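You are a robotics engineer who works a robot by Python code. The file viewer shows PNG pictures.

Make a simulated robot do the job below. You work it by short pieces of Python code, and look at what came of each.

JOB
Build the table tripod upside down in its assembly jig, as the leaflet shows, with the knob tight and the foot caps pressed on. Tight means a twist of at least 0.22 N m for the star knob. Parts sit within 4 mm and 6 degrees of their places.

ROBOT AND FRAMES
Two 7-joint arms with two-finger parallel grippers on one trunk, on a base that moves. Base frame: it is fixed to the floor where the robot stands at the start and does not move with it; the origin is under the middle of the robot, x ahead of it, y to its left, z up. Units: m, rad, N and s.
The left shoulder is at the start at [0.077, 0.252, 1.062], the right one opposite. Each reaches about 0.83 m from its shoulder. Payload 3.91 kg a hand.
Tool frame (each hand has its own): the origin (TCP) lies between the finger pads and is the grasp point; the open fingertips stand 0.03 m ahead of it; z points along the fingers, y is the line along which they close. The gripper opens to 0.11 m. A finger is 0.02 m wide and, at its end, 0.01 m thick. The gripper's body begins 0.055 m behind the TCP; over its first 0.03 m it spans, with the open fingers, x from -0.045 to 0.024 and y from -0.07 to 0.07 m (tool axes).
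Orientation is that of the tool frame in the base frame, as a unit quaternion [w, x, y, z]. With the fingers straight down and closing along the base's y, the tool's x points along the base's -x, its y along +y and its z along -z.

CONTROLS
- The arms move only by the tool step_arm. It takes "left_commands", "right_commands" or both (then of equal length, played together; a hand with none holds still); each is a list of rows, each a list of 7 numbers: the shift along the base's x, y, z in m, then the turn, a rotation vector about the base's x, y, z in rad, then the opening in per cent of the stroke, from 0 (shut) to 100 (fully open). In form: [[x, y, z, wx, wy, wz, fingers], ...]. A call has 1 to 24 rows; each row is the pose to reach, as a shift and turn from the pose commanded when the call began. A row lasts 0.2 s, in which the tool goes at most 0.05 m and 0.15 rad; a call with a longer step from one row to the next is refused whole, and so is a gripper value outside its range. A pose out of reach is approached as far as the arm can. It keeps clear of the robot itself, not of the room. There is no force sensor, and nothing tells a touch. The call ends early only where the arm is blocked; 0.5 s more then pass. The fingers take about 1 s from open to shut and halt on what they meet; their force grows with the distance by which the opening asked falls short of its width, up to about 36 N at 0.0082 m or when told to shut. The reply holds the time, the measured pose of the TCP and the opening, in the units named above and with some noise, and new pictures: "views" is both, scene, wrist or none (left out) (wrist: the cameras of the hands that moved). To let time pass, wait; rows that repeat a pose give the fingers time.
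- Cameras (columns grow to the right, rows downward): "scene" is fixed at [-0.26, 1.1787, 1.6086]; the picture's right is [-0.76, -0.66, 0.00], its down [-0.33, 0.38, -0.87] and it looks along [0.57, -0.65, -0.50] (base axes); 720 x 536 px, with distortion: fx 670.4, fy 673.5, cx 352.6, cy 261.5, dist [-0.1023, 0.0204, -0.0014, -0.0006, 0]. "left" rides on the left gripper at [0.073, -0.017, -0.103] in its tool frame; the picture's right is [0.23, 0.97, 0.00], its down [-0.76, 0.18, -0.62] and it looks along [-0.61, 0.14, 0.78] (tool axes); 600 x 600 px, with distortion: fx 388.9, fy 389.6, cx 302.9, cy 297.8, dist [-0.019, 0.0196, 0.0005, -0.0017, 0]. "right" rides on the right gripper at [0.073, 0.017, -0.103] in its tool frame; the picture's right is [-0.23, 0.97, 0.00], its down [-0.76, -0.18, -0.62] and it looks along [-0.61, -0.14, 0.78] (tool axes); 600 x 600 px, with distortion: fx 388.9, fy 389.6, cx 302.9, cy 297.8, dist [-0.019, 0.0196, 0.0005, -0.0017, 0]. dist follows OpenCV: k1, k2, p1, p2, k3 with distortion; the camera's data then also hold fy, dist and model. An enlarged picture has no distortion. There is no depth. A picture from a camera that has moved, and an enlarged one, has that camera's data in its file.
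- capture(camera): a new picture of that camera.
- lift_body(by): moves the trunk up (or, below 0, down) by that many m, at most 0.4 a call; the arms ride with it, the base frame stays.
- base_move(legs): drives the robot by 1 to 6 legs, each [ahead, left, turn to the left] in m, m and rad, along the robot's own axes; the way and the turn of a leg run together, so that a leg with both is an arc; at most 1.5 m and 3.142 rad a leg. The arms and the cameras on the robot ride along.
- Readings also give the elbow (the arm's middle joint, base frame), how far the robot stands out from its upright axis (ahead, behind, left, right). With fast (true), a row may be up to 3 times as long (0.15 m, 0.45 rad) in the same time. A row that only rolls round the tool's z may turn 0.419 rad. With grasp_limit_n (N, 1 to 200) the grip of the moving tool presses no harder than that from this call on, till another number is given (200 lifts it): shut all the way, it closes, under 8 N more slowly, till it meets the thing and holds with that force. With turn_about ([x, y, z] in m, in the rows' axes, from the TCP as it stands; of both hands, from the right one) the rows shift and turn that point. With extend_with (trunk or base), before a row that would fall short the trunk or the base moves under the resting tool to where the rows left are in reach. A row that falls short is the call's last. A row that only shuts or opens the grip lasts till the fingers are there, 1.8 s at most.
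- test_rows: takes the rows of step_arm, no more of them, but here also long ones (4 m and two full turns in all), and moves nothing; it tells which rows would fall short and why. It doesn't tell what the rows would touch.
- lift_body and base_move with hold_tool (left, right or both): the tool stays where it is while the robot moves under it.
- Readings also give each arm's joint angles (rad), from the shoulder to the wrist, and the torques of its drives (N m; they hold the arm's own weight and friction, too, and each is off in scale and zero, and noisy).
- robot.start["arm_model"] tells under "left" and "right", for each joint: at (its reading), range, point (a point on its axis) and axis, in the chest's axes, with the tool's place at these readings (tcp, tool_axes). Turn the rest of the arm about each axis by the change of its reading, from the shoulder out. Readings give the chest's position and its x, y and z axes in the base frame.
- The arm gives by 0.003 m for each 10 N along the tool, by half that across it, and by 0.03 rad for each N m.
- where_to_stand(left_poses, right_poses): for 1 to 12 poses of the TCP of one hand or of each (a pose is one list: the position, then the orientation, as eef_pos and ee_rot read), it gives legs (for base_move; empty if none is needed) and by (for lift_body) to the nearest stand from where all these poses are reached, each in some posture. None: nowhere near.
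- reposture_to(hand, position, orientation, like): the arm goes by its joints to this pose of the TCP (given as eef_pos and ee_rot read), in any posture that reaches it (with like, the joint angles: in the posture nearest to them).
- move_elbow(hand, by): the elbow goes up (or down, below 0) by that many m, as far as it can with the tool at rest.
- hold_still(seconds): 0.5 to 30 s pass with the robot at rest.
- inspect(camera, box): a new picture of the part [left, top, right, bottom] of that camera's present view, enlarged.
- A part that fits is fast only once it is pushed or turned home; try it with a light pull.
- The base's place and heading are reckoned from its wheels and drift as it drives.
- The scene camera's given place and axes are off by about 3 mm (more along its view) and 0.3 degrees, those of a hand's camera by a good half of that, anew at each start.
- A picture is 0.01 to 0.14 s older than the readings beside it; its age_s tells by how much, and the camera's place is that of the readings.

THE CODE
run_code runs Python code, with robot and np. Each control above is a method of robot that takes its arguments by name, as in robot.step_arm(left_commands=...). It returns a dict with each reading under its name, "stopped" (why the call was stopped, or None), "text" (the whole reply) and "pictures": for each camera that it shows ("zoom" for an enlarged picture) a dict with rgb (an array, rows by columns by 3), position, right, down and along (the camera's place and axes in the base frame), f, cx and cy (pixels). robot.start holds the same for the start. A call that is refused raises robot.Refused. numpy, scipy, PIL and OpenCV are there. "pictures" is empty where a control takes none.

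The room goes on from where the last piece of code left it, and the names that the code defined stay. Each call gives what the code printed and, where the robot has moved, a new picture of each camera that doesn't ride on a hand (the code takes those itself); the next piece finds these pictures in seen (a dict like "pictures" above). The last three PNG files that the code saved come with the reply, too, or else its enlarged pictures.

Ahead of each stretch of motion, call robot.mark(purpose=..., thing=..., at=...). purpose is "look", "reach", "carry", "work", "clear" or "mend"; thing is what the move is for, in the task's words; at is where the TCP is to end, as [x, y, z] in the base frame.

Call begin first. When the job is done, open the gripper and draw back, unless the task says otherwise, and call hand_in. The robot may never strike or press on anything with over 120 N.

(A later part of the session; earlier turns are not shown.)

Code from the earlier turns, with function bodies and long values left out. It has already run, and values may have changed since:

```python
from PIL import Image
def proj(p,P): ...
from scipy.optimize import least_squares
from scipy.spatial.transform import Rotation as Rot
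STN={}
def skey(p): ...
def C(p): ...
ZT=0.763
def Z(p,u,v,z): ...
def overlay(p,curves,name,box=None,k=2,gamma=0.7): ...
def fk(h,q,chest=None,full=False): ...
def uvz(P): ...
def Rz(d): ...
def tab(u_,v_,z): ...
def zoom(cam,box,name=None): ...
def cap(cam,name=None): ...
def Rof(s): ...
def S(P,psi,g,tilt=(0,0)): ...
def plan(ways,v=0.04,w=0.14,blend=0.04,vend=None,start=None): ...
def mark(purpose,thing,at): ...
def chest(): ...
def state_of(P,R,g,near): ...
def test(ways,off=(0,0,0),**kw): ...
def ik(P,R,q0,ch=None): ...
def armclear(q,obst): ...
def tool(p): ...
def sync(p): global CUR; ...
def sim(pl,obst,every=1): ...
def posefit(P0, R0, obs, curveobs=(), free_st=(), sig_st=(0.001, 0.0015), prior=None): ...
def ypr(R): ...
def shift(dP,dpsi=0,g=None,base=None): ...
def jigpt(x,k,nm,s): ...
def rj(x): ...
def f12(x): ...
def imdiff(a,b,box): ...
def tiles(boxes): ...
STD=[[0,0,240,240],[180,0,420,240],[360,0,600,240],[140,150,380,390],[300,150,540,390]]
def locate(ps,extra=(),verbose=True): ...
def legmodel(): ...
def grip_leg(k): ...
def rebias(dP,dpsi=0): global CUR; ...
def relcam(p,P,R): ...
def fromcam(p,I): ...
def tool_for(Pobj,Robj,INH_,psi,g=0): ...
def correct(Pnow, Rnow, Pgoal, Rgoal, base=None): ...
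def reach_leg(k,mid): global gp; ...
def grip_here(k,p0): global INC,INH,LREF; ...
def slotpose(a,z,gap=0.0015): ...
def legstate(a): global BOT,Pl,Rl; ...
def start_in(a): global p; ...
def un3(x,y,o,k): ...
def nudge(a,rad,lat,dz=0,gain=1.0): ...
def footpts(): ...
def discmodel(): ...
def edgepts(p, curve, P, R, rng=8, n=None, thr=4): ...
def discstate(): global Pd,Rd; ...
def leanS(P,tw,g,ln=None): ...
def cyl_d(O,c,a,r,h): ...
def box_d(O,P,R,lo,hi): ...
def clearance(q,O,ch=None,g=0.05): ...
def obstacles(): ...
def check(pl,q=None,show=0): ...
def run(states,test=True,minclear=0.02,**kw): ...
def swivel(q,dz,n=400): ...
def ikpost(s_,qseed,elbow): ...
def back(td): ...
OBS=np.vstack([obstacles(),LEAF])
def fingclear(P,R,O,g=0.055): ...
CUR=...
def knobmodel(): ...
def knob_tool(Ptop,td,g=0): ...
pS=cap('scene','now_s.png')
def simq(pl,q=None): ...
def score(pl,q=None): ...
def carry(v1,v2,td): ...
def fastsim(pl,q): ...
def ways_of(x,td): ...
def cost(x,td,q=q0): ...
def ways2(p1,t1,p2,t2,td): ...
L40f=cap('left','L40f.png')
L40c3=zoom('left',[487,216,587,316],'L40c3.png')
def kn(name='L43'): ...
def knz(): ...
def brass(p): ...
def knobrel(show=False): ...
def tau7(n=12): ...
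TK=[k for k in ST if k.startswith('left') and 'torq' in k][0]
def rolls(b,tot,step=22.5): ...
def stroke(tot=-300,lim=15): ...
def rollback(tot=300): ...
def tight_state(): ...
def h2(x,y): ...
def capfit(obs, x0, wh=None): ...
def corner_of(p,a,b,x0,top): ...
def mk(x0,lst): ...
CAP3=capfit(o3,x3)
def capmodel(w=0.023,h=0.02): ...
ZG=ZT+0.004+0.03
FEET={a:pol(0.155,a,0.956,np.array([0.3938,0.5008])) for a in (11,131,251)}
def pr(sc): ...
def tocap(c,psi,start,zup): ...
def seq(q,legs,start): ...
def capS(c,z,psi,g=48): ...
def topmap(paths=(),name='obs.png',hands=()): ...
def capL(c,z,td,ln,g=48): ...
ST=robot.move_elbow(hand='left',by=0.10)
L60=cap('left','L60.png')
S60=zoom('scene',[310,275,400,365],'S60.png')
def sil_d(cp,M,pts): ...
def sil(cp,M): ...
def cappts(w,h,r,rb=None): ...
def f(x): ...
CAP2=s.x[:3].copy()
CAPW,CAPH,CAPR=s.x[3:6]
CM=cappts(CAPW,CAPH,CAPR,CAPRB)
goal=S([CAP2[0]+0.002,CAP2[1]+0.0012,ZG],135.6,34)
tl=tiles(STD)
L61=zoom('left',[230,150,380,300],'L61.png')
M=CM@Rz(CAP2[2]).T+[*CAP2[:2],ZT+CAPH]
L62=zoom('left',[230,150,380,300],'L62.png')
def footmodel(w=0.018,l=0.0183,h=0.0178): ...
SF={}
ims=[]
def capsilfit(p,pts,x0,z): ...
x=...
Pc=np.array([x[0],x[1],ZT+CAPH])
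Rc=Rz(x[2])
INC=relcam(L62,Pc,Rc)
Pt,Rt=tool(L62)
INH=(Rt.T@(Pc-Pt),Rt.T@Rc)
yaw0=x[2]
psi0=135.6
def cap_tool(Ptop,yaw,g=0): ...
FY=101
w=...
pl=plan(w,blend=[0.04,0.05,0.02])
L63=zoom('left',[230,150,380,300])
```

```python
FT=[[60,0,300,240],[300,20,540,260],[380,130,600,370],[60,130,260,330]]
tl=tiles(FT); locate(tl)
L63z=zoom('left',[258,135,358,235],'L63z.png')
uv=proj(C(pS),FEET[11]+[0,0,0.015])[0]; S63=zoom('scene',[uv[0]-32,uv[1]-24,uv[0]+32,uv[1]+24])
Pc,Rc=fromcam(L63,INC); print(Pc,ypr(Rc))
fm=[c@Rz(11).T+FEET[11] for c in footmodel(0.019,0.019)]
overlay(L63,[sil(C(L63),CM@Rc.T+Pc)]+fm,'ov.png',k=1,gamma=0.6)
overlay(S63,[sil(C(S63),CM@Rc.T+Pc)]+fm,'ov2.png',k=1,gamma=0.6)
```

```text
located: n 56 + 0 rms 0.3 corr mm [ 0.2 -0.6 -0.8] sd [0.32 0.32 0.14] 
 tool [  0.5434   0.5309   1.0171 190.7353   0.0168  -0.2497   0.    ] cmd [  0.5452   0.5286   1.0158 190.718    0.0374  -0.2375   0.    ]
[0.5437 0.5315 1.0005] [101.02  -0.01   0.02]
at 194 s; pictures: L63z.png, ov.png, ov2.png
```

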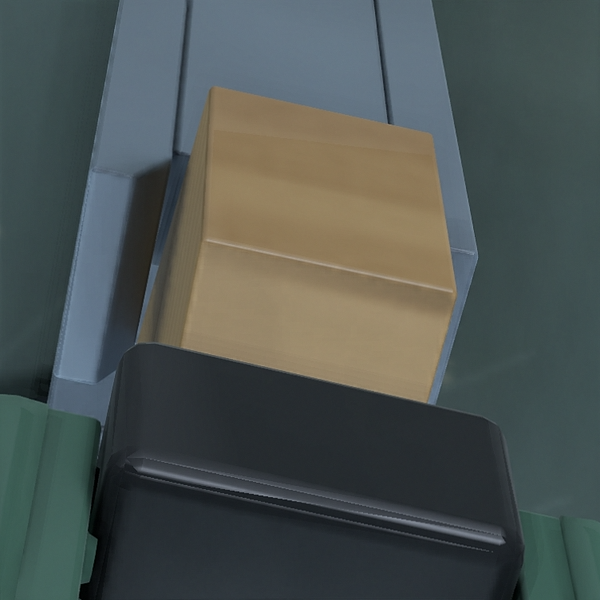

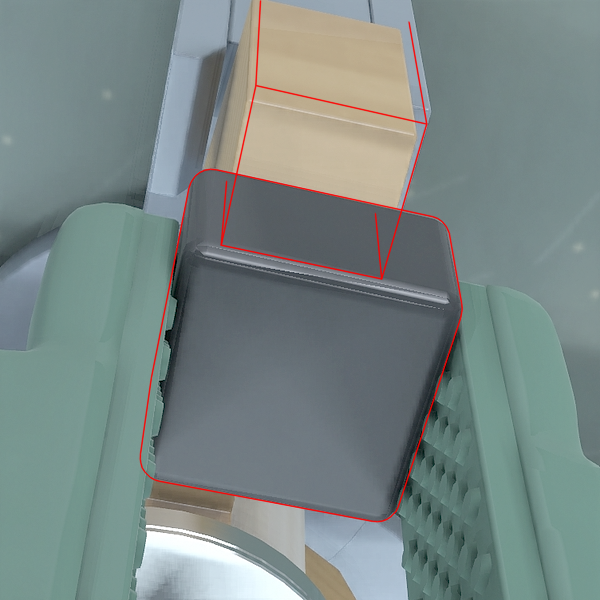

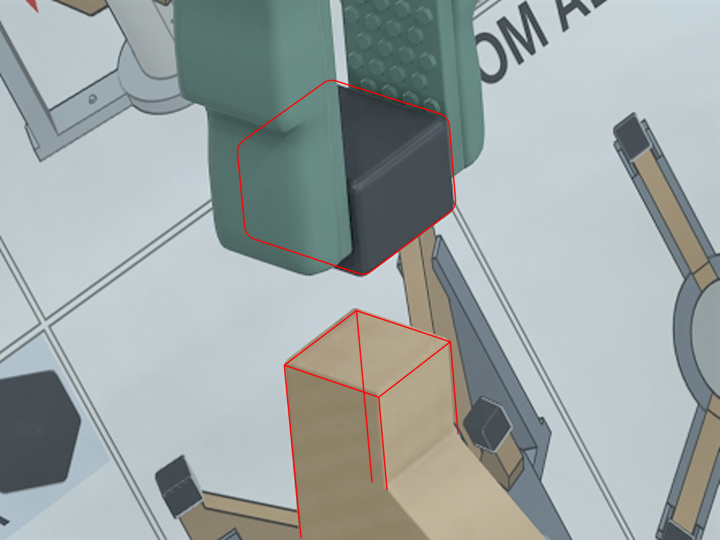

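```python
def footfit(a,P0,obs,edges=(),dims=None):
    # obs: (pic,(sr,st,dz),u,v); dz 0 top, 1 slope start (inner), 2 outer lower corner
    def mp(x,c): return np.array([c[0]*x[6]/2,c[1]*x[7]/2,[0,-x[8],-x[9]][c[2]]])
    def f(x):
        R=Rot.from_rotvec(np.radians([x[4],x[5],0])).as_matrix()@Rz(x[3]); r=[(proj(C(p),x[:3]+R@mp(x,c))[0]-[u_,v_])/1.5 for p,c,u_,v_ in obs]
        for p,c1,c2,u_,v_ in edges:
            A,B=proj(C(p),np.array([x[:3]+R@mp(x,c1),x[:3]+R@mp(x,c2)])); D=(B-A)/np.linalg.norm(B-A); r.append([(D[0]*(v_-A[1])-D[1]*(u_-A[0]))/1.5])
        r.append([x[4]/1.0,x[5]/1.0,(x[3]-a)/1.5]); r.append((x[6:10]-(dims if dims is not None else [0.0185,0.0185,0.018,0.033]))/(0.0001 if dims is not None else 0.002))
        return np.concatenate(r)
    s=least_squares(f,[*P0,a,0,0,0.0185,0.0185,0.018,0.033],x_scale=[.001]*3+[1]*3+[.001]*4); print((s.x[:3]).round(4),s.x[3:6].round(2),(s.x[6:]*1000).round(2),'\n',s.fun.round(1)); return s.x
xf11=footfit(11,FEET[11],[(L63z,(1,1,0),204,239),(L63z,(1,-1,0),455.5,292),(L63z,(1,1,2),211,86),(L63z,(1,-1,2),433,133),
  (SF[11],(1,1,0),261,216),(SF[11],(1,-1,0),353,143),(SF[11],(-1,-1,0),476,184),(SF[11],(-1,1,0),384,257),(SF[11],(-1,1,1),396,378),(SF[11],(-1,-1,1),485,305)],
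  [(L63z,(1,1,0),(-1,1,0),180,349),(L63z,(1,-1,0),(-1,-1,0),428,401)])
```

```text
[0.5447 0.5296 0.9574] [11.95  0.21 -0.6 ] [18.27 18.74 17.79 32.84] 
 [-1.3 -0.6  0.5 -1.   0.7 -0.1 -0.3  0.2  1.4 -0.7  1.6  0.1  0.4 -0.5
  0.7 -0.7 -0.9  0.2  0.2 -0.2  0.1 -1.1  0.2 -0.6  0.6 -0.1  0.1 -0.1
 -0.1]
at 194 s; pictures: none, as the robot has not moved
```

```python
FP=xf11[:3].copy(); FYAW=xf11[3]
def capstate(tiles_=None,name=True):
    tl=tiles(tiles_ or FT); locate(tl,verbose=False); p=zoom('left',[230,120,400,290]); Pc,Rc=fromcam(p,INC); Pt,Rt=tool(p)
    d=Pc-Rc[:,2]*CAPH-FP; y=ypr(Rc)
    print('cap bottom - foot mm',(d*1000).round(1),'(rad,tan)',(Rz(-FYAW)@d*1000).round(1)[:2],'yaw err',round((y[0]-FYAW+45)%90-45,1),'tilt',y[1:],'tool-cmd',((Pt-CUR[:3])*1000).round(1))
    fm=[c@Rz(FYAW).T+FP for c in footmodel(0.0185,0.0185)]
    uv=proj(C(pS),FP+[0,0,0.003])[0]; s_=zoom('scene',[uv[0]-26,uv[1]-20,uv[0]+26,uv[1]+20])
    overlay(p,[sil(C(p),CM@Rc.T+Pc)]+fm[:1],'ov.png',k=1,gamma=0.6); overlay(s_,[sil(C(s_),CM@Rc.T+Pc)]+fm[:1],'ov2.png',k=1,gamma=0.6)
    return p,s_,d,Pt
pl=plan([shift([0.001,-0.0013,-0.0225],0.9)],v=0.012)
ok=run(pl); L64,S64,d,Pt=capstate()
```

```text
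t 194.9 meas [  0.5433   0.528    0.9949 191.8465   0.1524  -0.3326   0.0242] err mm [-3.   0.8  1.6] deg [ 0.23  0.12 -0.1 ] 
 q [0.618, 2.171, -0.874, 1.025, -0.62, 1.346, -0.353] tau [3.07, 19.18, 5.31, -5.76, 0.13, -0.18, -0.07] elbow [0.2919, 0.3528, 1.2285] chest z 1.0685
cap bottom - foot mm [-1. -1.  2.] (rad,tan) [-1.2 -0.8] yaw err 0.0 tilt [ 0.02 -0.1 ] tool-cmd [-2.8  0.7  0.7]
at 195 s; pictures: scene, ov.png, ov2.png
```

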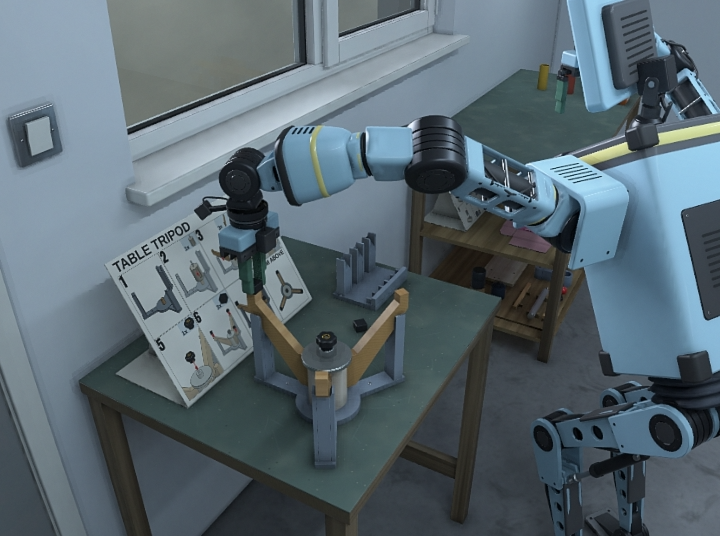

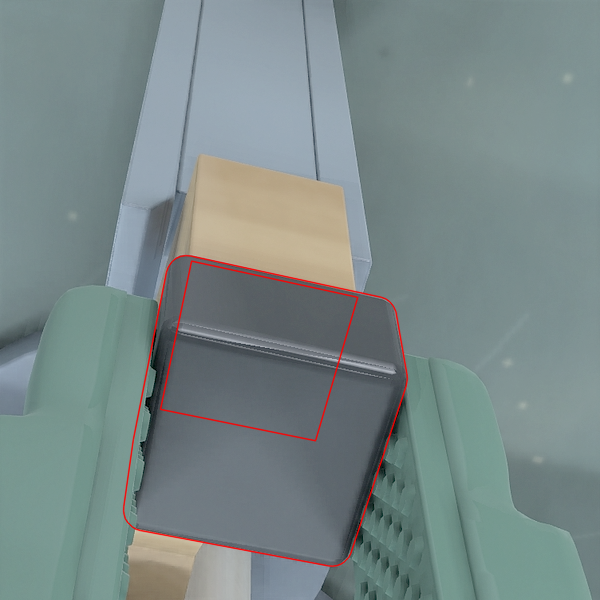

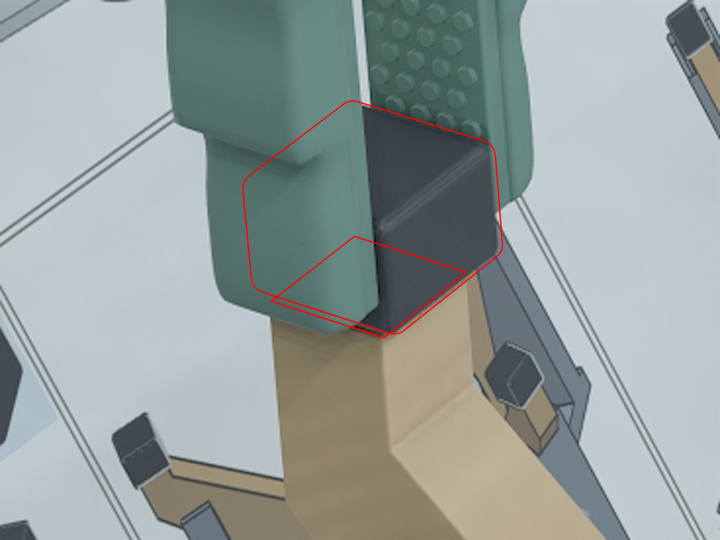

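```python
ok=run([shift([0.0008,0.0008,-0.001]),shift([0.0009,0.0009,-0.003]),shift([0.0009,0.0009,-0.005])]); L65,S65,d,Pt=capstate()
```

```text
t 195.9 meas [  0.5448   0.5295   0.9878 191.8465   0.1524  -0.3326   0.0242] err mm [-2.3  1.4 -0.5] deg [ 0.23  0.12 -0.1 ] 
 q [0.613, 2.161, -0.874, 1.023, -0.623, 1.337, -0.353] tau [3.94, 19.96, 5.25, -5.29, 0.06, -0.28, -0.09] elbow [0.2901, 0.3551, 1.2261] chest z 1.0685
cap bottom - foot mm [ 0.5 -0.1 -4.4] (rad,tan) [ 0.4 -0.2] yaw err 0.0 tilt [ 0.12 -0.05] tool-cmd [-2.2  0.7 -0.6]
at 196 s; pictures: scene, ov.png, ov2.png
```

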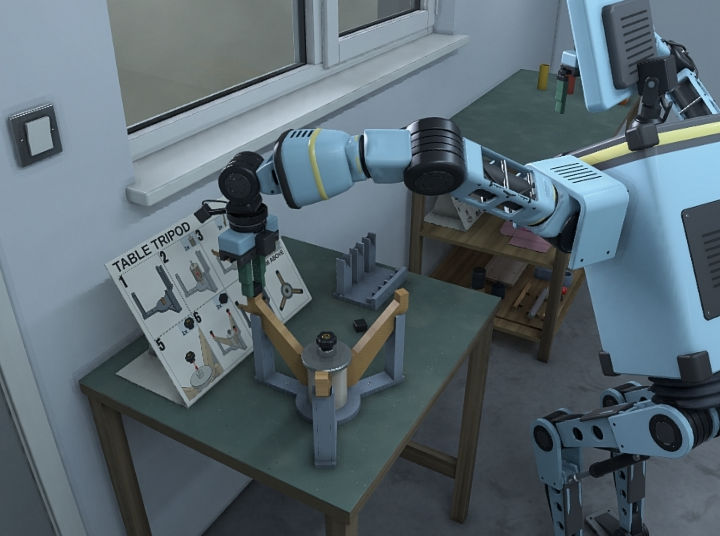

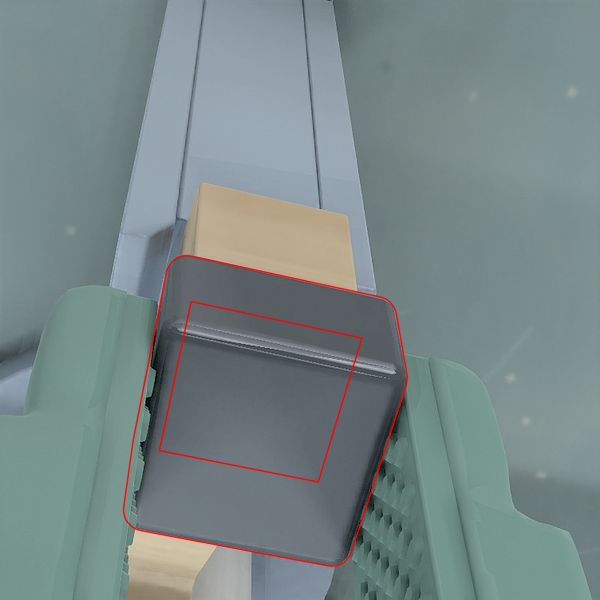

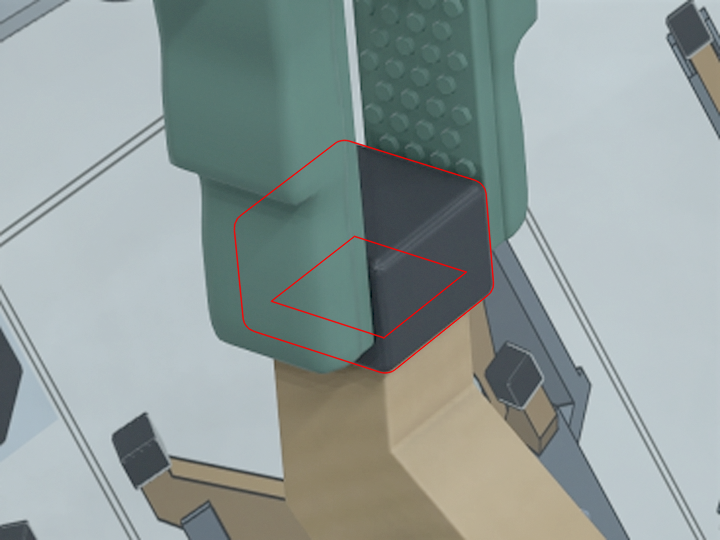

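```python
mark('work','foot cap',CUR[:3]+[0,0,-0.0145])
ok=run([shift([0,0,-z]) for z in (0.003,0.007,0.011,0.0145)]); L66,S66,d,Pt=capstate()
```

```text
t 197.1 meas [  0.5448   0.5292   0.9793 191.7326   0.1521  -0.3328   0.0242] err mm [-2.3  1.1  5.5] deg [ 0.11  0.11 -0.1 ] 
 q [0.613, 2.15, -0.88, 1.033, -0.627, 1.316, -0.347] tau [2.59, 14.18, 4.64, -3.05, 0.5, -1.05, -0.03] elbow [0.2897, 0.3551, 1.2206] chest z 1.0684
cap bottom - foot mm [  0.5  -0.2 -11.8] (rad,tan) [ 0.5 -0.3] yaw err 0.1 tilt [-0.03 -0.22] tool-cmd [-2.2  0.6  6.4]
at 197 s; pictures: scene, ov.png, ov2.png
```

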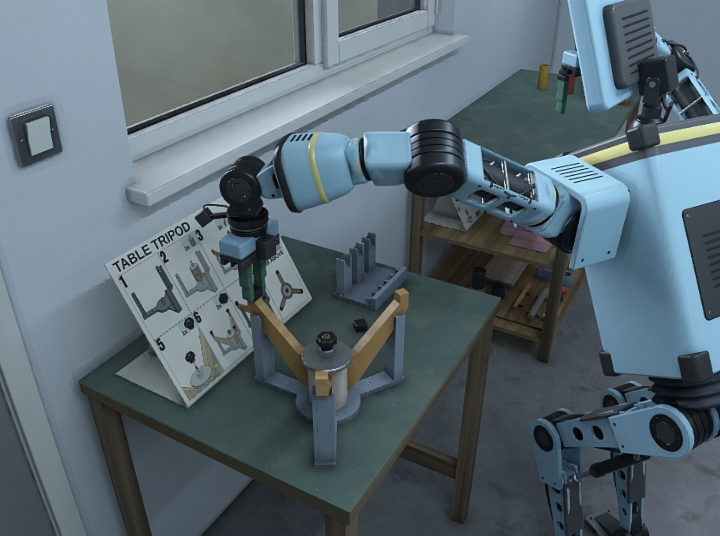

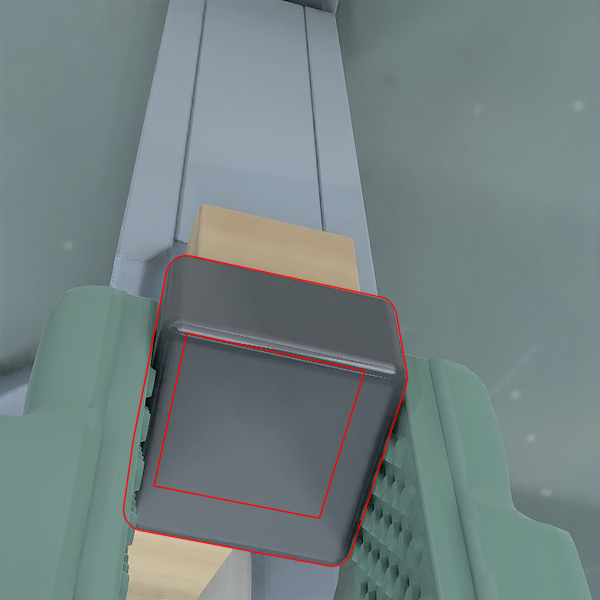

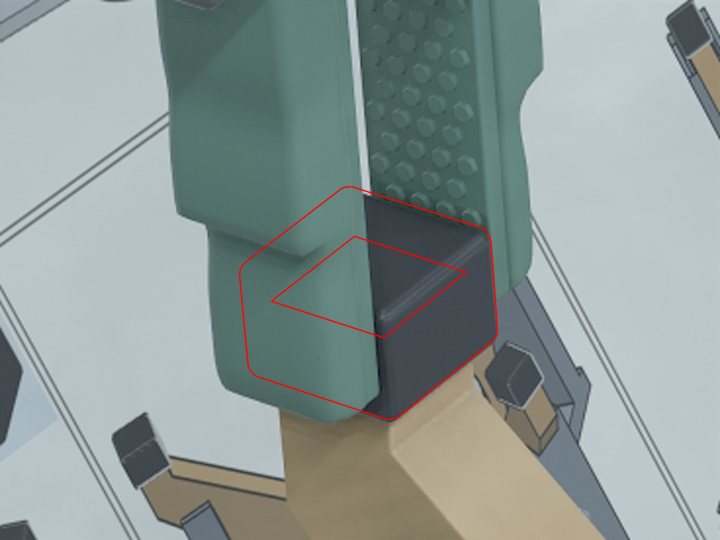

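```python
ok=run([shift([0,0,-z]) for z in (0.0025,0.005,0.007)]); L67,S67,d,Pt=capstate()
```

```text
t 198.0 meas [  0.5447   0.5289   0.9789 191.7326   0.2662  -0.3215   0.0242] err mm [-2.5  0.8 12.1] deg [ 0.11  0.23 -0.08] 
 q [0.611, 2.149, -0.878, 1.031, -0.628, 1.312, -0.347] tau [0.07, 8.11, 3.47, -0.39, 0.76, -0.57, -0.08] elbow [0.2903, 0.3555, 1.2175] chest z 1.0685
cap bottom - foot mm [  0.4  -0.3 -12.2] (rad,tan) [ 0.4 -0.4] yaw err 0.0 tilt [-0.1  -0.36] tool-cmd [-2.3  0.4 13. ]
at 198 s; pictures: scene, ov.png, ov2.png
```

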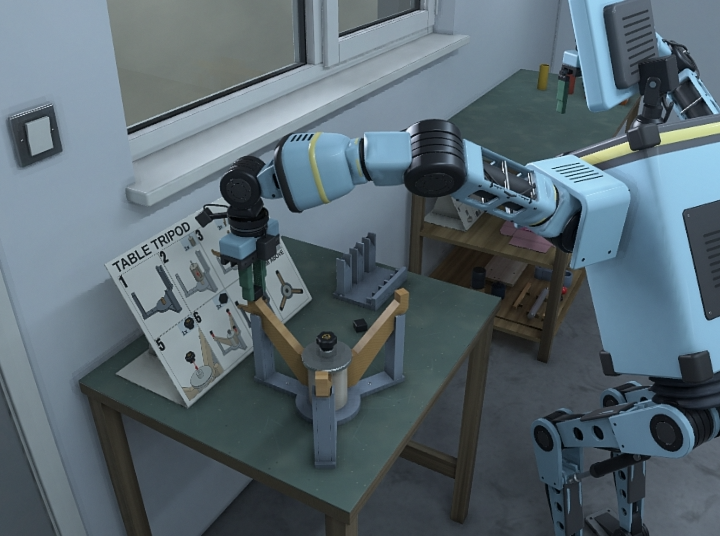

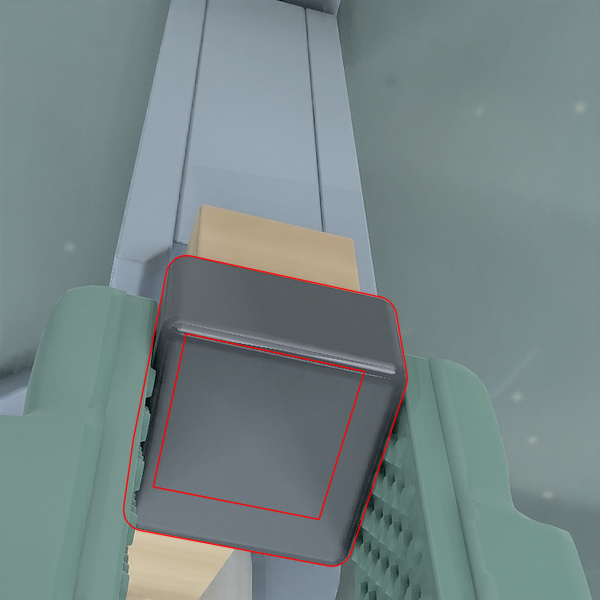

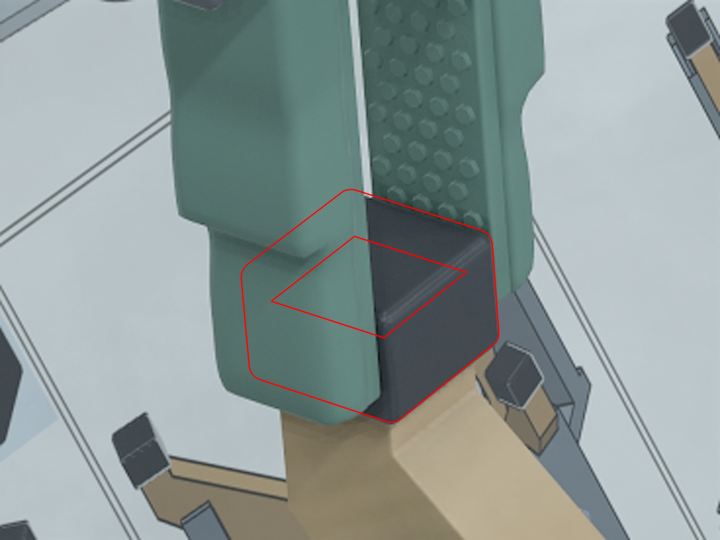

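```python
def force(tau,tau0,q=None):
    q=np.array(ST['left_joint angles'] if q is None else q); p,r,pts,ax=fk('left',q,chest(),full=True); Jv=np.cross(ax,p-pts)
    W=1/np.array([0.6,0.6,0.5,0.3,0.1,0.1,0.05]); F=np.linalg.lstsq(Jv*W[:,None],(np.array(tau)-np.array(tau0))*W,rcond=None)[0]; return F.round(1)
t0_=np.mean([[3.25,19.8,4.73,-5.26,0.0,-0.28,-0.07],[3.07,19.18,5.31,-5.76,0.13,-0.18,-0.07],[3.94,19.96,5.25,-5.29,0.06,-0.28,-0.09]],0)
print(force([2.59,14.18,4.64,-3.05,0.5,-1.05,-0.03],t0_),force(ST[TK],t0_))
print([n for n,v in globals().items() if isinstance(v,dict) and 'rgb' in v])
za=zoom('left',[470,0,600,100],'za.png')
zb=zoom('scene',[205,300,265,360],'zb.png')
```

```text
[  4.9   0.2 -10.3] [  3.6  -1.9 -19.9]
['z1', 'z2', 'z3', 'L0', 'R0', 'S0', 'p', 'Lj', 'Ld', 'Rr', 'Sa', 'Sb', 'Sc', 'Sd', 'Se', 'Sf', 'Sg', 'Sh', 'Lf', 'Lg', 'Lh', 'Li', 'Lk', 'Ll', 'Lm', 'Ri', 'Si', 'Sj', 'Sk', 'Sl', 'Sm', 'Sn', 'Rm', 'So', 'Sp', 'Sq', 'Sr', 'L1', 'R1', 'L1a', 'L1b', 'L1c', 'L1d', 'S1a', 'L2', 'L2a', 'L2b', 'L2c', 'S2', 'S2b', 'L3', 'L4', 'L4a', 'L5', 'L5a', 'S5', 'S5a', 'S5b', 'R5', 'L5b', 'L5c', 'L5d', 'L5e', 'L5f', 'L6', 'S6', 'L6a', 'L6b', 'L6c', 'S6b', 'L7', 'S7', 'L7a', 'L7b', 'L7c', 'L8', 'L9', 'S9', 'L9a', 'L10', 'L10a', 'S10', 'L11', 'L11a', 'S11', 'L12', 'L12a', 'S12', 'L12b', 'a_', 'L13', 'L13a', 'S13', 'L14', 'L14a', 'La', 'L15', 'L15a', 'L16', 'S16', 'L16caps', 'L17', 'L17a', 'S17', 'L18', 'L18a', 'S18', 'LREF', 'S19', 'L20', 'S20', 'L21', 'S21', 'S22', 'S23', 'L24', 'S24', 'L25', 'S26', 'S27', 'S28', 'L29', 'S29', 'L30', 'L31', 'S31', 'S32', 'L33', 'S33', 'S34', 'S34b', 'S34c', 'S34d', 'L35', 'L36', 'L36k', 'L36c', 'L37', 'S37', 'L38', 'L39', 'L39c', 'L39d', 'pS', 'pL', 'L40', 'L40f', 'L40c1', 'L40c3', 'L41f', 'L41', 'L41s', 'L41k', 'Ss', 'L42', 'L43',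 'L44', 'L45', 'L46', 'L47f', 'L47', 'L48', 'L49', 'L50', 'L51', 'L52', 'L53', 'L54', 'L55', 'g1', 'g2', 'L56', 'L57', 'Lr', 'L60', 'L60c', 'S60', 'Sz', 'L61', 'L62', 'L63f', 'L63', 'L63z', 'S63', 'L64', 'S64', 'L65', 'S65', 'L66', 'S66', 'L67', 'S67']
at 198 s; pictures: za.png, zb.png
```

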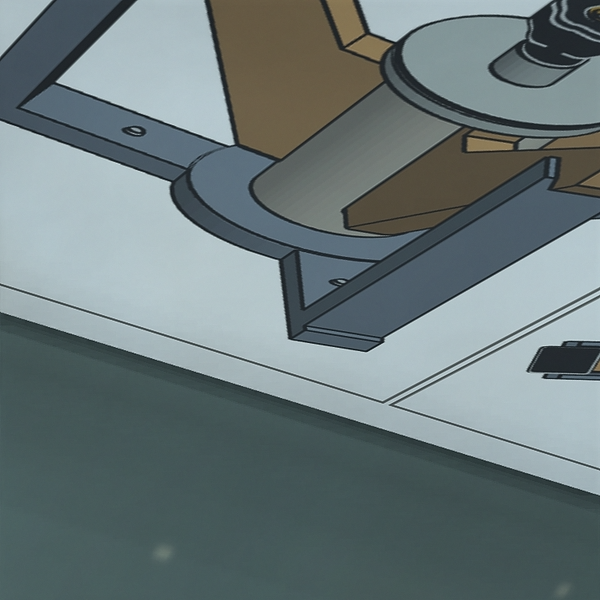

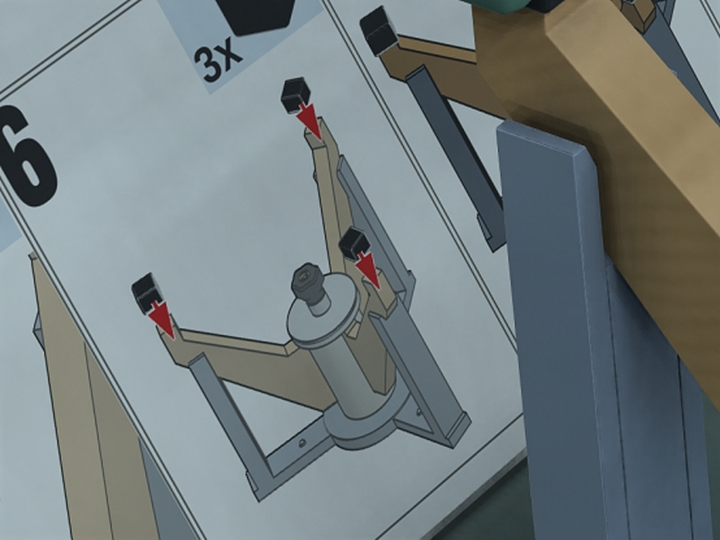

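```python
for a in (131,251):
    uv=proj(C(pS),FEET[a]-[0,0,0.008])[0]; s_=zoom('scene',[uv[0]-24,uv[1]-18,uv[0]+24,uv[1]+18]); print(a,imdiff(SF[a],s_,[240,130,490,330]))
s_=zoom('scene',[310,275,400,365]); print('knob',imdiff(S60,s_,[110,330,270,500]))
zc=zoom('scene',[232,298,252,318],'zc.png'); zd=zoom('scene',[206,328,226,348],'zd.png')
```

```text
131 (2, 1, 0.95)
251 (2, -1, 0.95)
knob (1, 0, 0.95)
at 198 s; pictures: zc.png, zd.png
```

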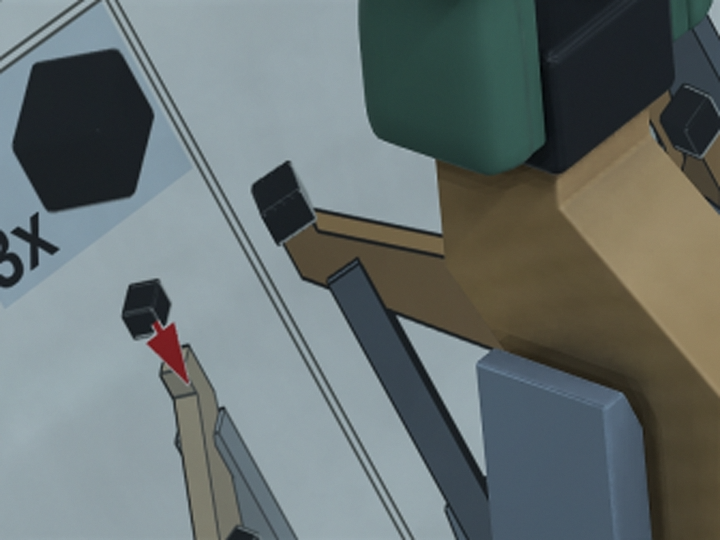

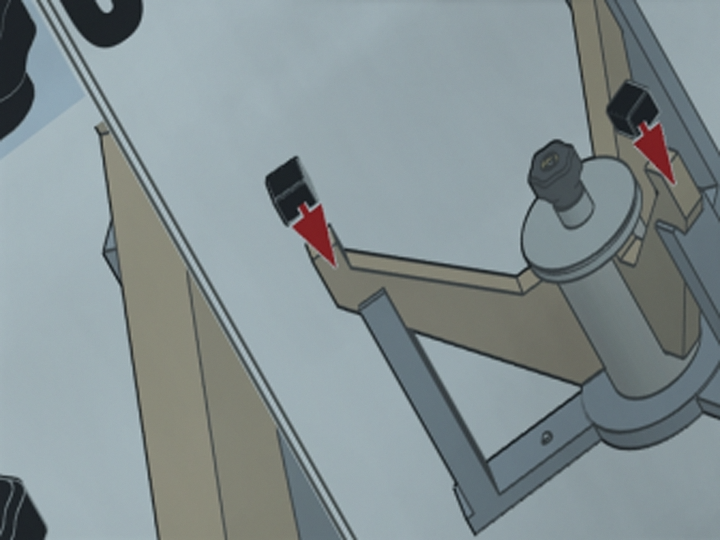

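```python
ok=run([shift([0,0,-z]) for z in (0.003,0.006,0.009)]); L68,S68,d,Pt=capstate(); print(force(ST[TK],t0_))
print('cap in hand',imdiff(L67,L68,[170,290,390,520]),'foot in hand view',imdiff(L67,L68,[185,190,365,250]))
print('scene foot',imdiff(S67,S68,[370,425,480,480]),imdiff(S64,S68,[370,425,480,480]))
```

```text
t 198.7 meas [  0.5445   0.5286   0.9793 191.8465   0.506   -0.4125   0.0242] err mm [-2.7  0.5 21.5] deg [ 0.23  0.47 -0.17] 
 q [0.607, 2.143, -0.874, 1.026, -0.632, 1.312, -0.347] tau [-2.41, 0.42, 1.15, 3.06, 0.68, -1.32, 0.03] elbow [0.2946, 0.3563, 1.2196] chest z 1.0703
cap bottom - foot mm [  0.4  -0.3 -12.4] (rad,tan) [ 0.3 -0.4] yaw err 0.1 tilt [-0.16 -0.47] tool-cmd [-2.4  0.3 21.8]
[  6.7   0.5 -35.5]
cap in hand (0, 0, 0.99) foot in hand view (0, 0, 0.94)
scene foot (0, 1, 0.96) (2, 5, 0.95)
at 199 s; pictures: scene, ov.png, ov2.png
```

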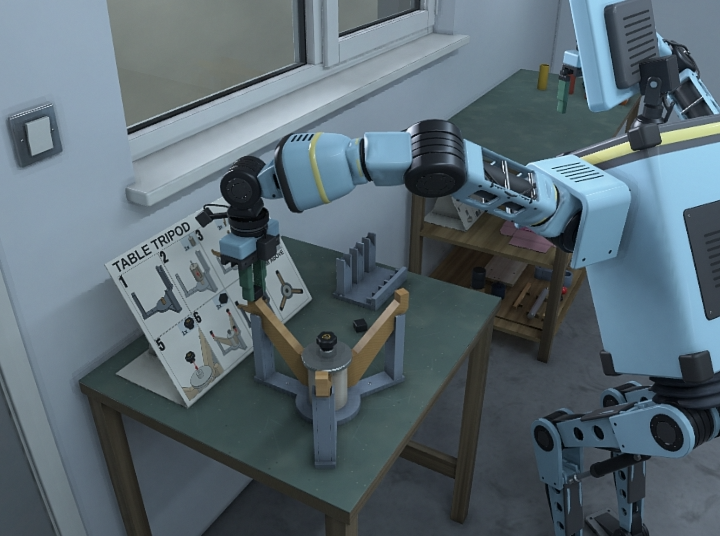

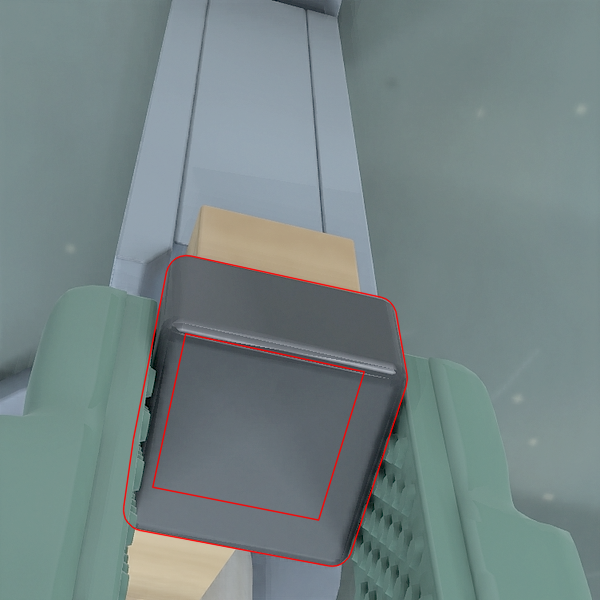

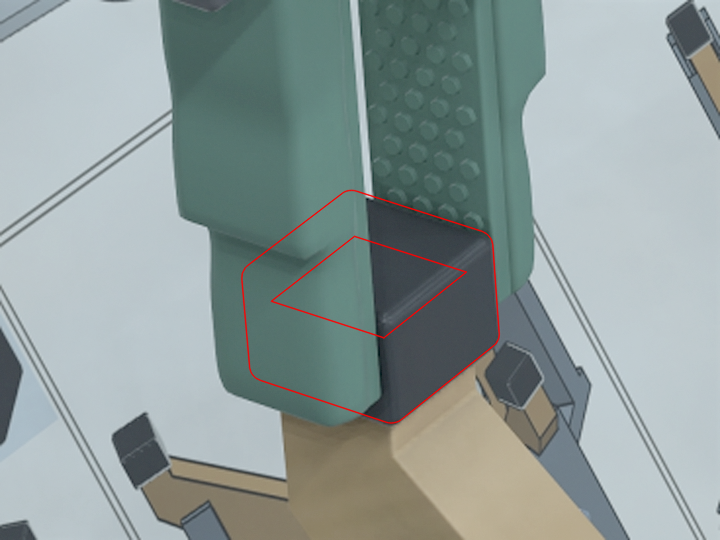

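```python
ok=run([shift([0,0,z]) for z in (0.008,0.016,0.022,0.0255)]); L69,S69,d,Pt=capstate(); print(force(ST[TK],t0_))
print('cap in hand',imdiff(L67,L69,[170,290,390,520]),'foot in hand view',imdiff(L67,L69,[185,190,365,250]))
print('scene foot',imdiff(S67,S69,[370,425,480,480]),imdiff(S64,S69,[370,425,480,480]))
```

```text
t 199.9 meas [  0.5453   0.5286   0.9801 191.6186   0.2436  -0.0936   0.0242] err mm [-1.9  0.5 -3.2] deg [0.   0.21 0.14] 
 q [0.614, 2.155, -0.88, 1.038, -0.628, 1.316, -0.344] tau [4.28, 21.36, 8.1, -7.01, 0.79, -0.81, -0.01] elbow [0.291, 0.3536, 1.226] chest z 1.0687
cap bottom - foot mm [  0.7  -0.3 -11.7] (rad,tan) [ 0.7 -0.4] yaw err 0.0 tilt [ 0.13 -0.26] tool-cmd [-1.9  0.5 -3. ]
[ 4.8 -1.6  5. ]
cap in hand (0, 0, 0.98) foot in hand view (0, 0, 0.97)
scene foot (-1, -3, 0.96) (1, 2, 0.94)
at 200 s; pictures: scene, ov.png, ov2.png
```

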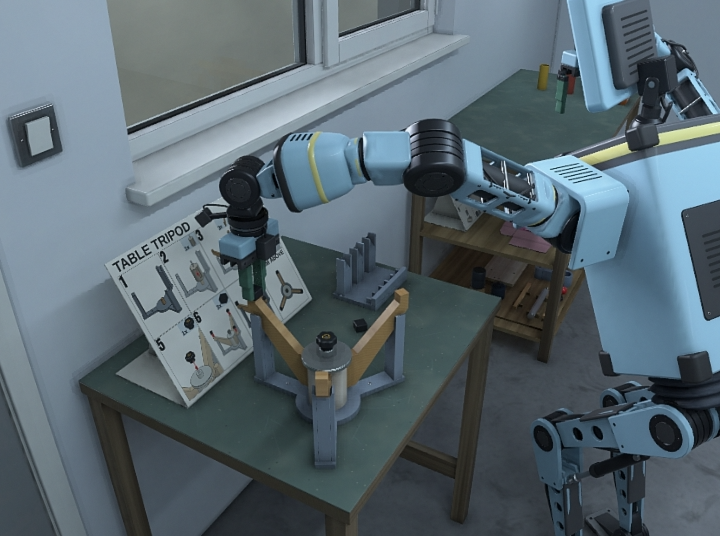

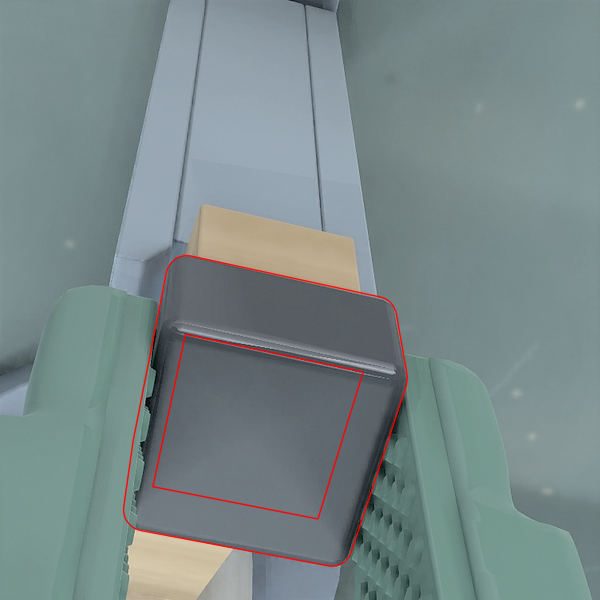

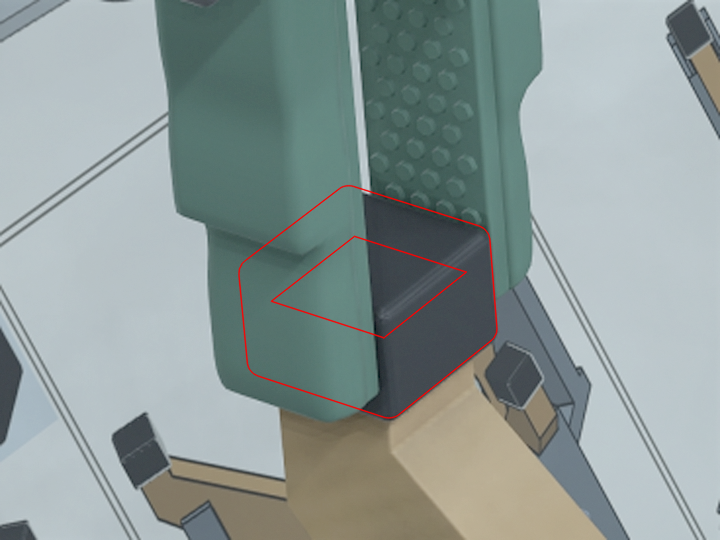

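```python
p3=[(225,228),(275,222),(340,228),(402,234),(409,245),(402,310),(395,378),(386,386),(320,386),(260,383),(200,377),(194,366),(199,300),(204,238)]
x=capsilfit(L40c3,p3,CAP3[:3],ZT+CAPH); CAP3=x.copy(); print(uvz(np.array([*x[:2],0.78])))
overlay(L40c3,[sil(C(L40c3),CM@Rz(x[2]).T+[*x[:2],ZT+CAPH])],'ov.png',k=1,gamma=0.6)
LE=np.array([tab(0.698+t*0.156,0.13,0.76+t*0.258) for t in np.linspace(0,1,30)])
overlay(L40f,[LE],'ov2.png',box=(300,100,600,330),k=3)
print('corner',uvz(Z(L60,165,20,ZT+0.002)))
if 'OBS0' not in globals(): OBS0=OBS.copy()
OBS=np.vstack([OBS0,[tab(0.958,v_,z_) for v_ in np.arange(-0.1,0.25,0.015) for z_ in np.arange(0.76,1.06,0.015)],np.array([tab(0.698+t*0.156,0.13,0.76+t*0.258) for t in np.linspace(0,1,80)]),[FP+[dx,dy,0.007] for dx in (-.012,.012) for dy in (-.012,.012)]])
def g3(td,ln,off,g=70):
    R=Rof(leanS([0,0,0],td,g,ln)); d=np.array([np.cos(np.radians(td)),np.sin(np.radians(td)),0]); l=np.array([-d[1],d[0],0])
    tip=np.array([*CAP3[:2],ZT+0.003+0.01*np.sin(np.radians(ln))])+0.0045*d-off*l
    return leanS(tip-0.03*R[:,2],td,g,ln)
qs=[-0.79,2.34,0.39,0.83,-0.88,0.37,0.31]
for td in (-6,0,5,10):
    for ln in (30,36):
        for off in (0.010,0.018):
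            s_=g3(td,ln,off); q,e=ik(s_[:3],Rof(s_),qs); c=clearance(q,OBS); print(td,ln,off,s_[:3].round(3),round(e,4),round(c[0],3),c[1],c[2].round(2),q.round(2))
```

```text
[ 0.8734  0.2377 -6.1841] [-0.1  0.7 -0.5 -0.  -0.  -1.6 -1.5  0.5 -0.4  0.8  0.2 -1.4 -1.2 -0.5]
[0.9026 0.0683 0.78  ]
corner [0.6979 0.1415 0.7622]
-6 30 0.01 [0.862 0.229 0.794] 0.0 0.002 wrist [0.48 0.22 1.06] [-0.88  2.27  0.66  0.7  -0.78  0.64 -0.12]
-6 30 0.018 [0.861 0.221 0.794] 0.0 0.009 wrist [0.48 0.22 1.07] [-0.86  2.28  0.64  0.73 -0.79  0.62 -0.08]
-6 36 0.01 [0.859 0.229 0.793] 0.0 -0.003 wrist [0.47 0.24 1.08] [-0.8   2.21  0.58  0.86 -0.85  0.45 -0.03]
-6 36 0.018 [0.858 0.221 0.793] 0.0 0.004 wrist [0.47 0.24 1.08] [-0.78  2.23  0.55  0.89 -0.87  0.43  0.01]
0 30 0.01 [0.863 0.228 0.794] 0.0 0.01 wrist [0.48 0.22 1.07] [-0.84  2.3   0.57  0.72 -0.8   0.61  0.06]
0 30 0.018 [0.863 0.22  0.794] 0.0 0.017 wrist [0.48 0.21 1.07] [-0.83  2.31  0.55  0.74 -0.81  0.6   0.09]
0 36 0.01 [0.86  0.228 0.793] 0.0 0.006 wrist [0.47 0.23 1.09] [-0.75  2.27  0.44  0.89 -0.88  0.4   0.19]
0 36 0.018 [0.86  0.22  0.793] 0.0 0.014 wrist [0.48 0.23 1.09] [-0.74  2.29  0.42  0.91 -0.89  0.39  0.22]
5 30 0.01 [0.864 0.227 0.794] 0.0 0.016 wrist [0.48 0.21 1.07] [-0.82  2.33  0.49  0.73 -0.81  0.59  0.2 ]
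5 30 0.018 [0.864 0.219 0.794] 0.0 0.024 wrist [0.48 0.21 1.08] [-0.82  2.35  0.48  0.74 -0.82  0.59  0.22]
5 36 0.01 [0.861 0.227 0.793] 0.0 0.015 wrist [0.48 0.22 1.09] [-0.73  2.32  0.34  0.9  -0.89  0.38  0.35]
5 36 0.018 [0.862 0.219 0.793] 0.0 0.022 wrist [0.48 0.21 1.1 ] [-0.73  2.34  0.33  0.91 -0.9   0.38  0.38]
10 30 0.01 [0.865 0.226 0.794] 0.0 0.024 wrist [0.49 0.2  1.08] [-0.81  2.37  0.42  0.73 -0.81  0.59  0.33]
10 30 0.018 [0.866 0.218 0.794] 0.0 0.025 hand [0.49 0.19 1.08] [-0.81  2.39  0.41  0.73 -0.81  0.59  0.34]
10 36 0.01 [0.862 0.226 0.793] 0.0 0.023 wrist [0.48 0.2  1.1 ] [-0.72  2.38  0.25  0.9  -0.9   0.38  0.51]
10 36 0.018 [0.864 0.218 0.793] 0.0 0.031 wrist [0.49 0.2  1.1 ] [-0.72  2.4   0.24  0.9  -0.9   0.38  0.53]
at 200 s; pictures: ov.png, ov2.png
```

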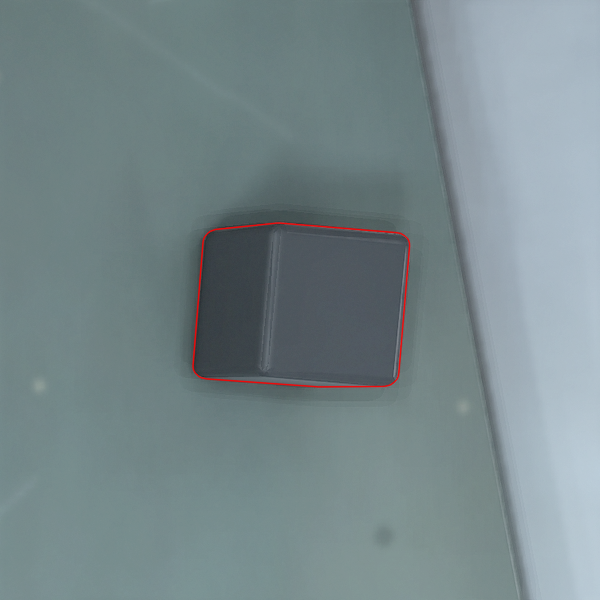

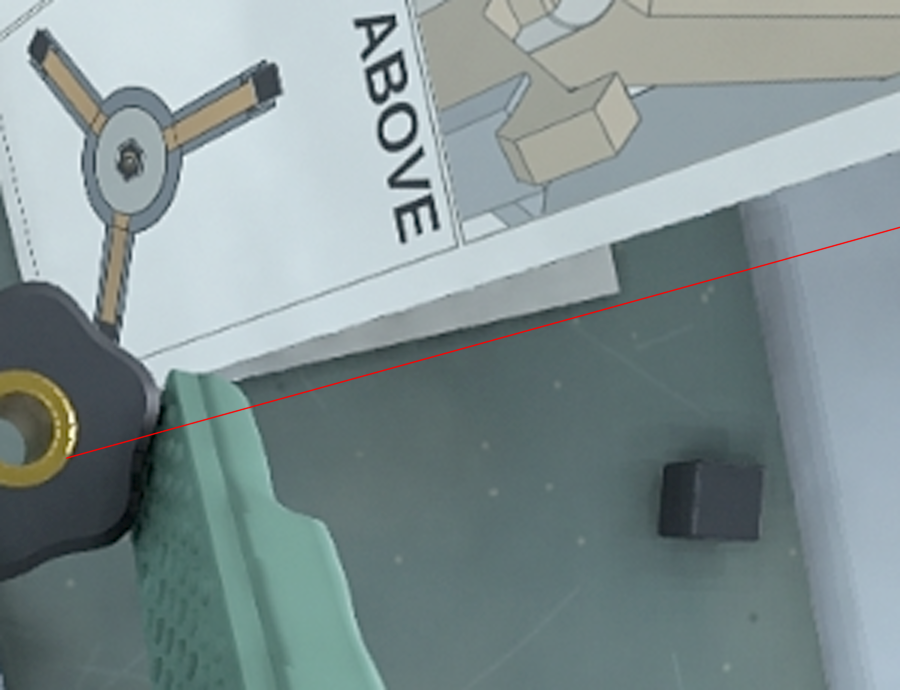

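```python
LE=np.array([tab(0.698+t*0.156,0.1415,0.76+t*0.258) for t in np.linspace(0,1,80)])
overlay(L40f,[LE],'ov2.png',box=(300,100,600,330),k=3)
uv_=np.array([uvz(p_) for p_ in OBS]); isleaf=(uv_[:,0]>0.69)&(uv_[:,0]<0.86)&(np.abs(uv_[:,2]-0.76-1.654*(uv_[:,0]-0.698))<0.02)&(uv_[:,1]<0.141)&(uv_[:,1]>0.1)
print(isleaf.sum()); OBS=np.vstack([OBS[~isleaf],LE])
TD3,LN3,OFF3=1,33,0.014
G3=g3(TD3,LN3,OFF3,64); zt=Rof(G3)[:,2]; PRE3=G3.copy(); PRE3[:3]+=-0.03*zt+[0,0,0.012]; print(G3,PRE3)
stR=shift([0,0,-0.003],g=40)
def w3(x): return [shift([0,0,0.05],base=stR),leanS([x[0],x[1],x[2]],x[3],55,x[4]),leanS([x[5],x[6],x[7]],x[8],64,x[9]),PRE3]
for x in ([0.62,0.33,1.03,11,8,0.76,0.185,0.93,6,28],[0.64,0.33,1.02,5,12,0.76,0.185,0.93,4,28],[0.62,0.30,1.0,5,12,0.76,0.185,0.91,4,30]):
    pl=plan(w3(x),start=stR,blend=[0.025,0.06,0.05]); pr(score(pl)); print(check(pl)[0])
check(np.vstack([pl,G3]),show=1)
```

```text
135
[  0.8618   0.2235   0.7938 181.       0.5759 -32.995   64.    ] [  0.8455   0.2232   0.8309 181.       0.5759 -32.995   64.    ]
{'n': 17, 'e': 0.0, 'clr': 0.011, 'el': 1.138, 'fc': 0.007, 'lim': 0.031, 'dq': 0.14, 'q6': 0.392, 'qend': [-0.541, 2.362, 0.121, 1.009, -0.594, 0.413, 0.104], 'elend': 1.138}
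(0.011, 'hand', 15, array([0.47, 0.21, 1.16]))
{'n': 17, 'e': 0.0, 'clr': 0.01, 'el': 1.138, 'fc': 0.007, 'lim': 0.051, 'dq': 0.135, 'q6': 0.394, 'qend': [-0.541, 2.362, 0.12, 1.009, -0.593, 0.412, 0.103], 'elend': 1.138}
(0.01, 'hand', 15, array([0.47, 0.21, 1.16]))
{'n': 17, 'e': 0.0, 'clr': 0.011, 'el': 1.137, 'fc': 0.007, 'lim': 0.043, 'dq': 0.16, 'q6': 0.34, 'qend': [-0.543, 2.354, 0.138, 1.009, -0.626, 0.418, 0.122], 'elend': 1.137}
(0.011, 'hand', 15, array([0.47, 0.22, 1.16]))
[0.547 0.528 1.001] [ 0.6   2.17 -0.85  1.   -0.62  1.37 -0.36] 0.0 0.091 hand [0.3  0.35 1.23]
[0.553 0.51  1.027] [ 0.61  2.23 -0.82  1.04 -0.61  1.39 -0.33] 0.0 0.117 hand [0.29 0.34 1.24]
[0.564 0.474 1.023] [ 0.62  2.28 -0.8   1.2  -0.6   1.29 -0.25] 0.0 0.113 hand [0.28 0.33 1.26]
[0.576 0.439 1.018] [ 0.62  2.33 -0.77  1.33 -0.6   1.2  -0.18] 0.0 0.11 hand [0.28 0.32 1.27]
[0.587 0.403 1.014] [ 0.61  2.37 -0.73  1.44 -0.6   1.11 -0.11] 0.0 0.117 hand [0.28 0.31 1.28]
[0.599 0.367 1.009] [ 0.58  2.4  -0.68  1.53 -0.6   1.03 -0.04] 0.0 0.133 hand [0.28 0.3  1.29]
[0.611 0.332 1.003] [ 0.54  2.43 -0.62  1.6  -0.61  0.95  0.03] 0.0 0.142 hand [0.29 0.29 1.3 ]
[0.629 0.301 0.993] [ 0.47  2.45 -0.55  1.65 -0.61  0.85  0.1 ] 0.0 0.132 hand [0.3  0.28 1.3 ]
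[0.652 0.274 0.979] [ 0.39  2.46 -0.48  1.66 -0.62  0.75  0.16] 0.0 0.117 hand [0.32 0.27 1.3 ]
[0.678 0.252 0.963] [ 0.28  2.47 -0.42  1.65 -0.64  0.64  0.22] 0.0 0.098 hand [0.35 0.25 1.29]
[0.704 0.231 0.946] [ 0.17  2.49 -0.36  1.63 -0.64  0.54  0.28] 0.0 0.08 hand [0.37 0.24 1.28]
[0.73  0.21  0.929] [ 0.06  2.51 -0.3   1.59 -0.65  0.44  0.33] 0.0 0.066 hand [0.39 0.22 1.27]
[0.759 0.196 0.909] [-0.07  2.52 -0.24  1.52 -0.65  0.36  0.36] 0.0 0.046 hand [0.42 0.2  1.26]
[0.787 0.198 0.885] [-0.2   2.49 -0.17  1.4  -0.65  0.34  0.33] 0.0 0.032 hand [0.44 0.2  1.23]
[0.814 0.209 0.86 ] [-0.33  2.42 -0.06  1.24 -0.65  0.36  0.26] 0.0 0.02 hand [0.45 0.21 1.19]
[0.835 0.218 0.841] [-0.47  2.37  0.07  1.09 -0.64  0.4   0.17] 0.0 0.011 hand [0.47 0.22 1.16]
[0.845 0.223 0.831] [-0.54  2.35  0.14  1.01 -0.63  0.42  0.12] 0.0 0.014 hand [0.47 0.22 1.14]
[0.862 0.223 0.794] [-0.75  2.36  0.29  0.82 -0.58  0.45  0.04] 0.0 0.026 wrist [0.48 0.21 1.09]
at 200 s; pictures: ov2.png
```

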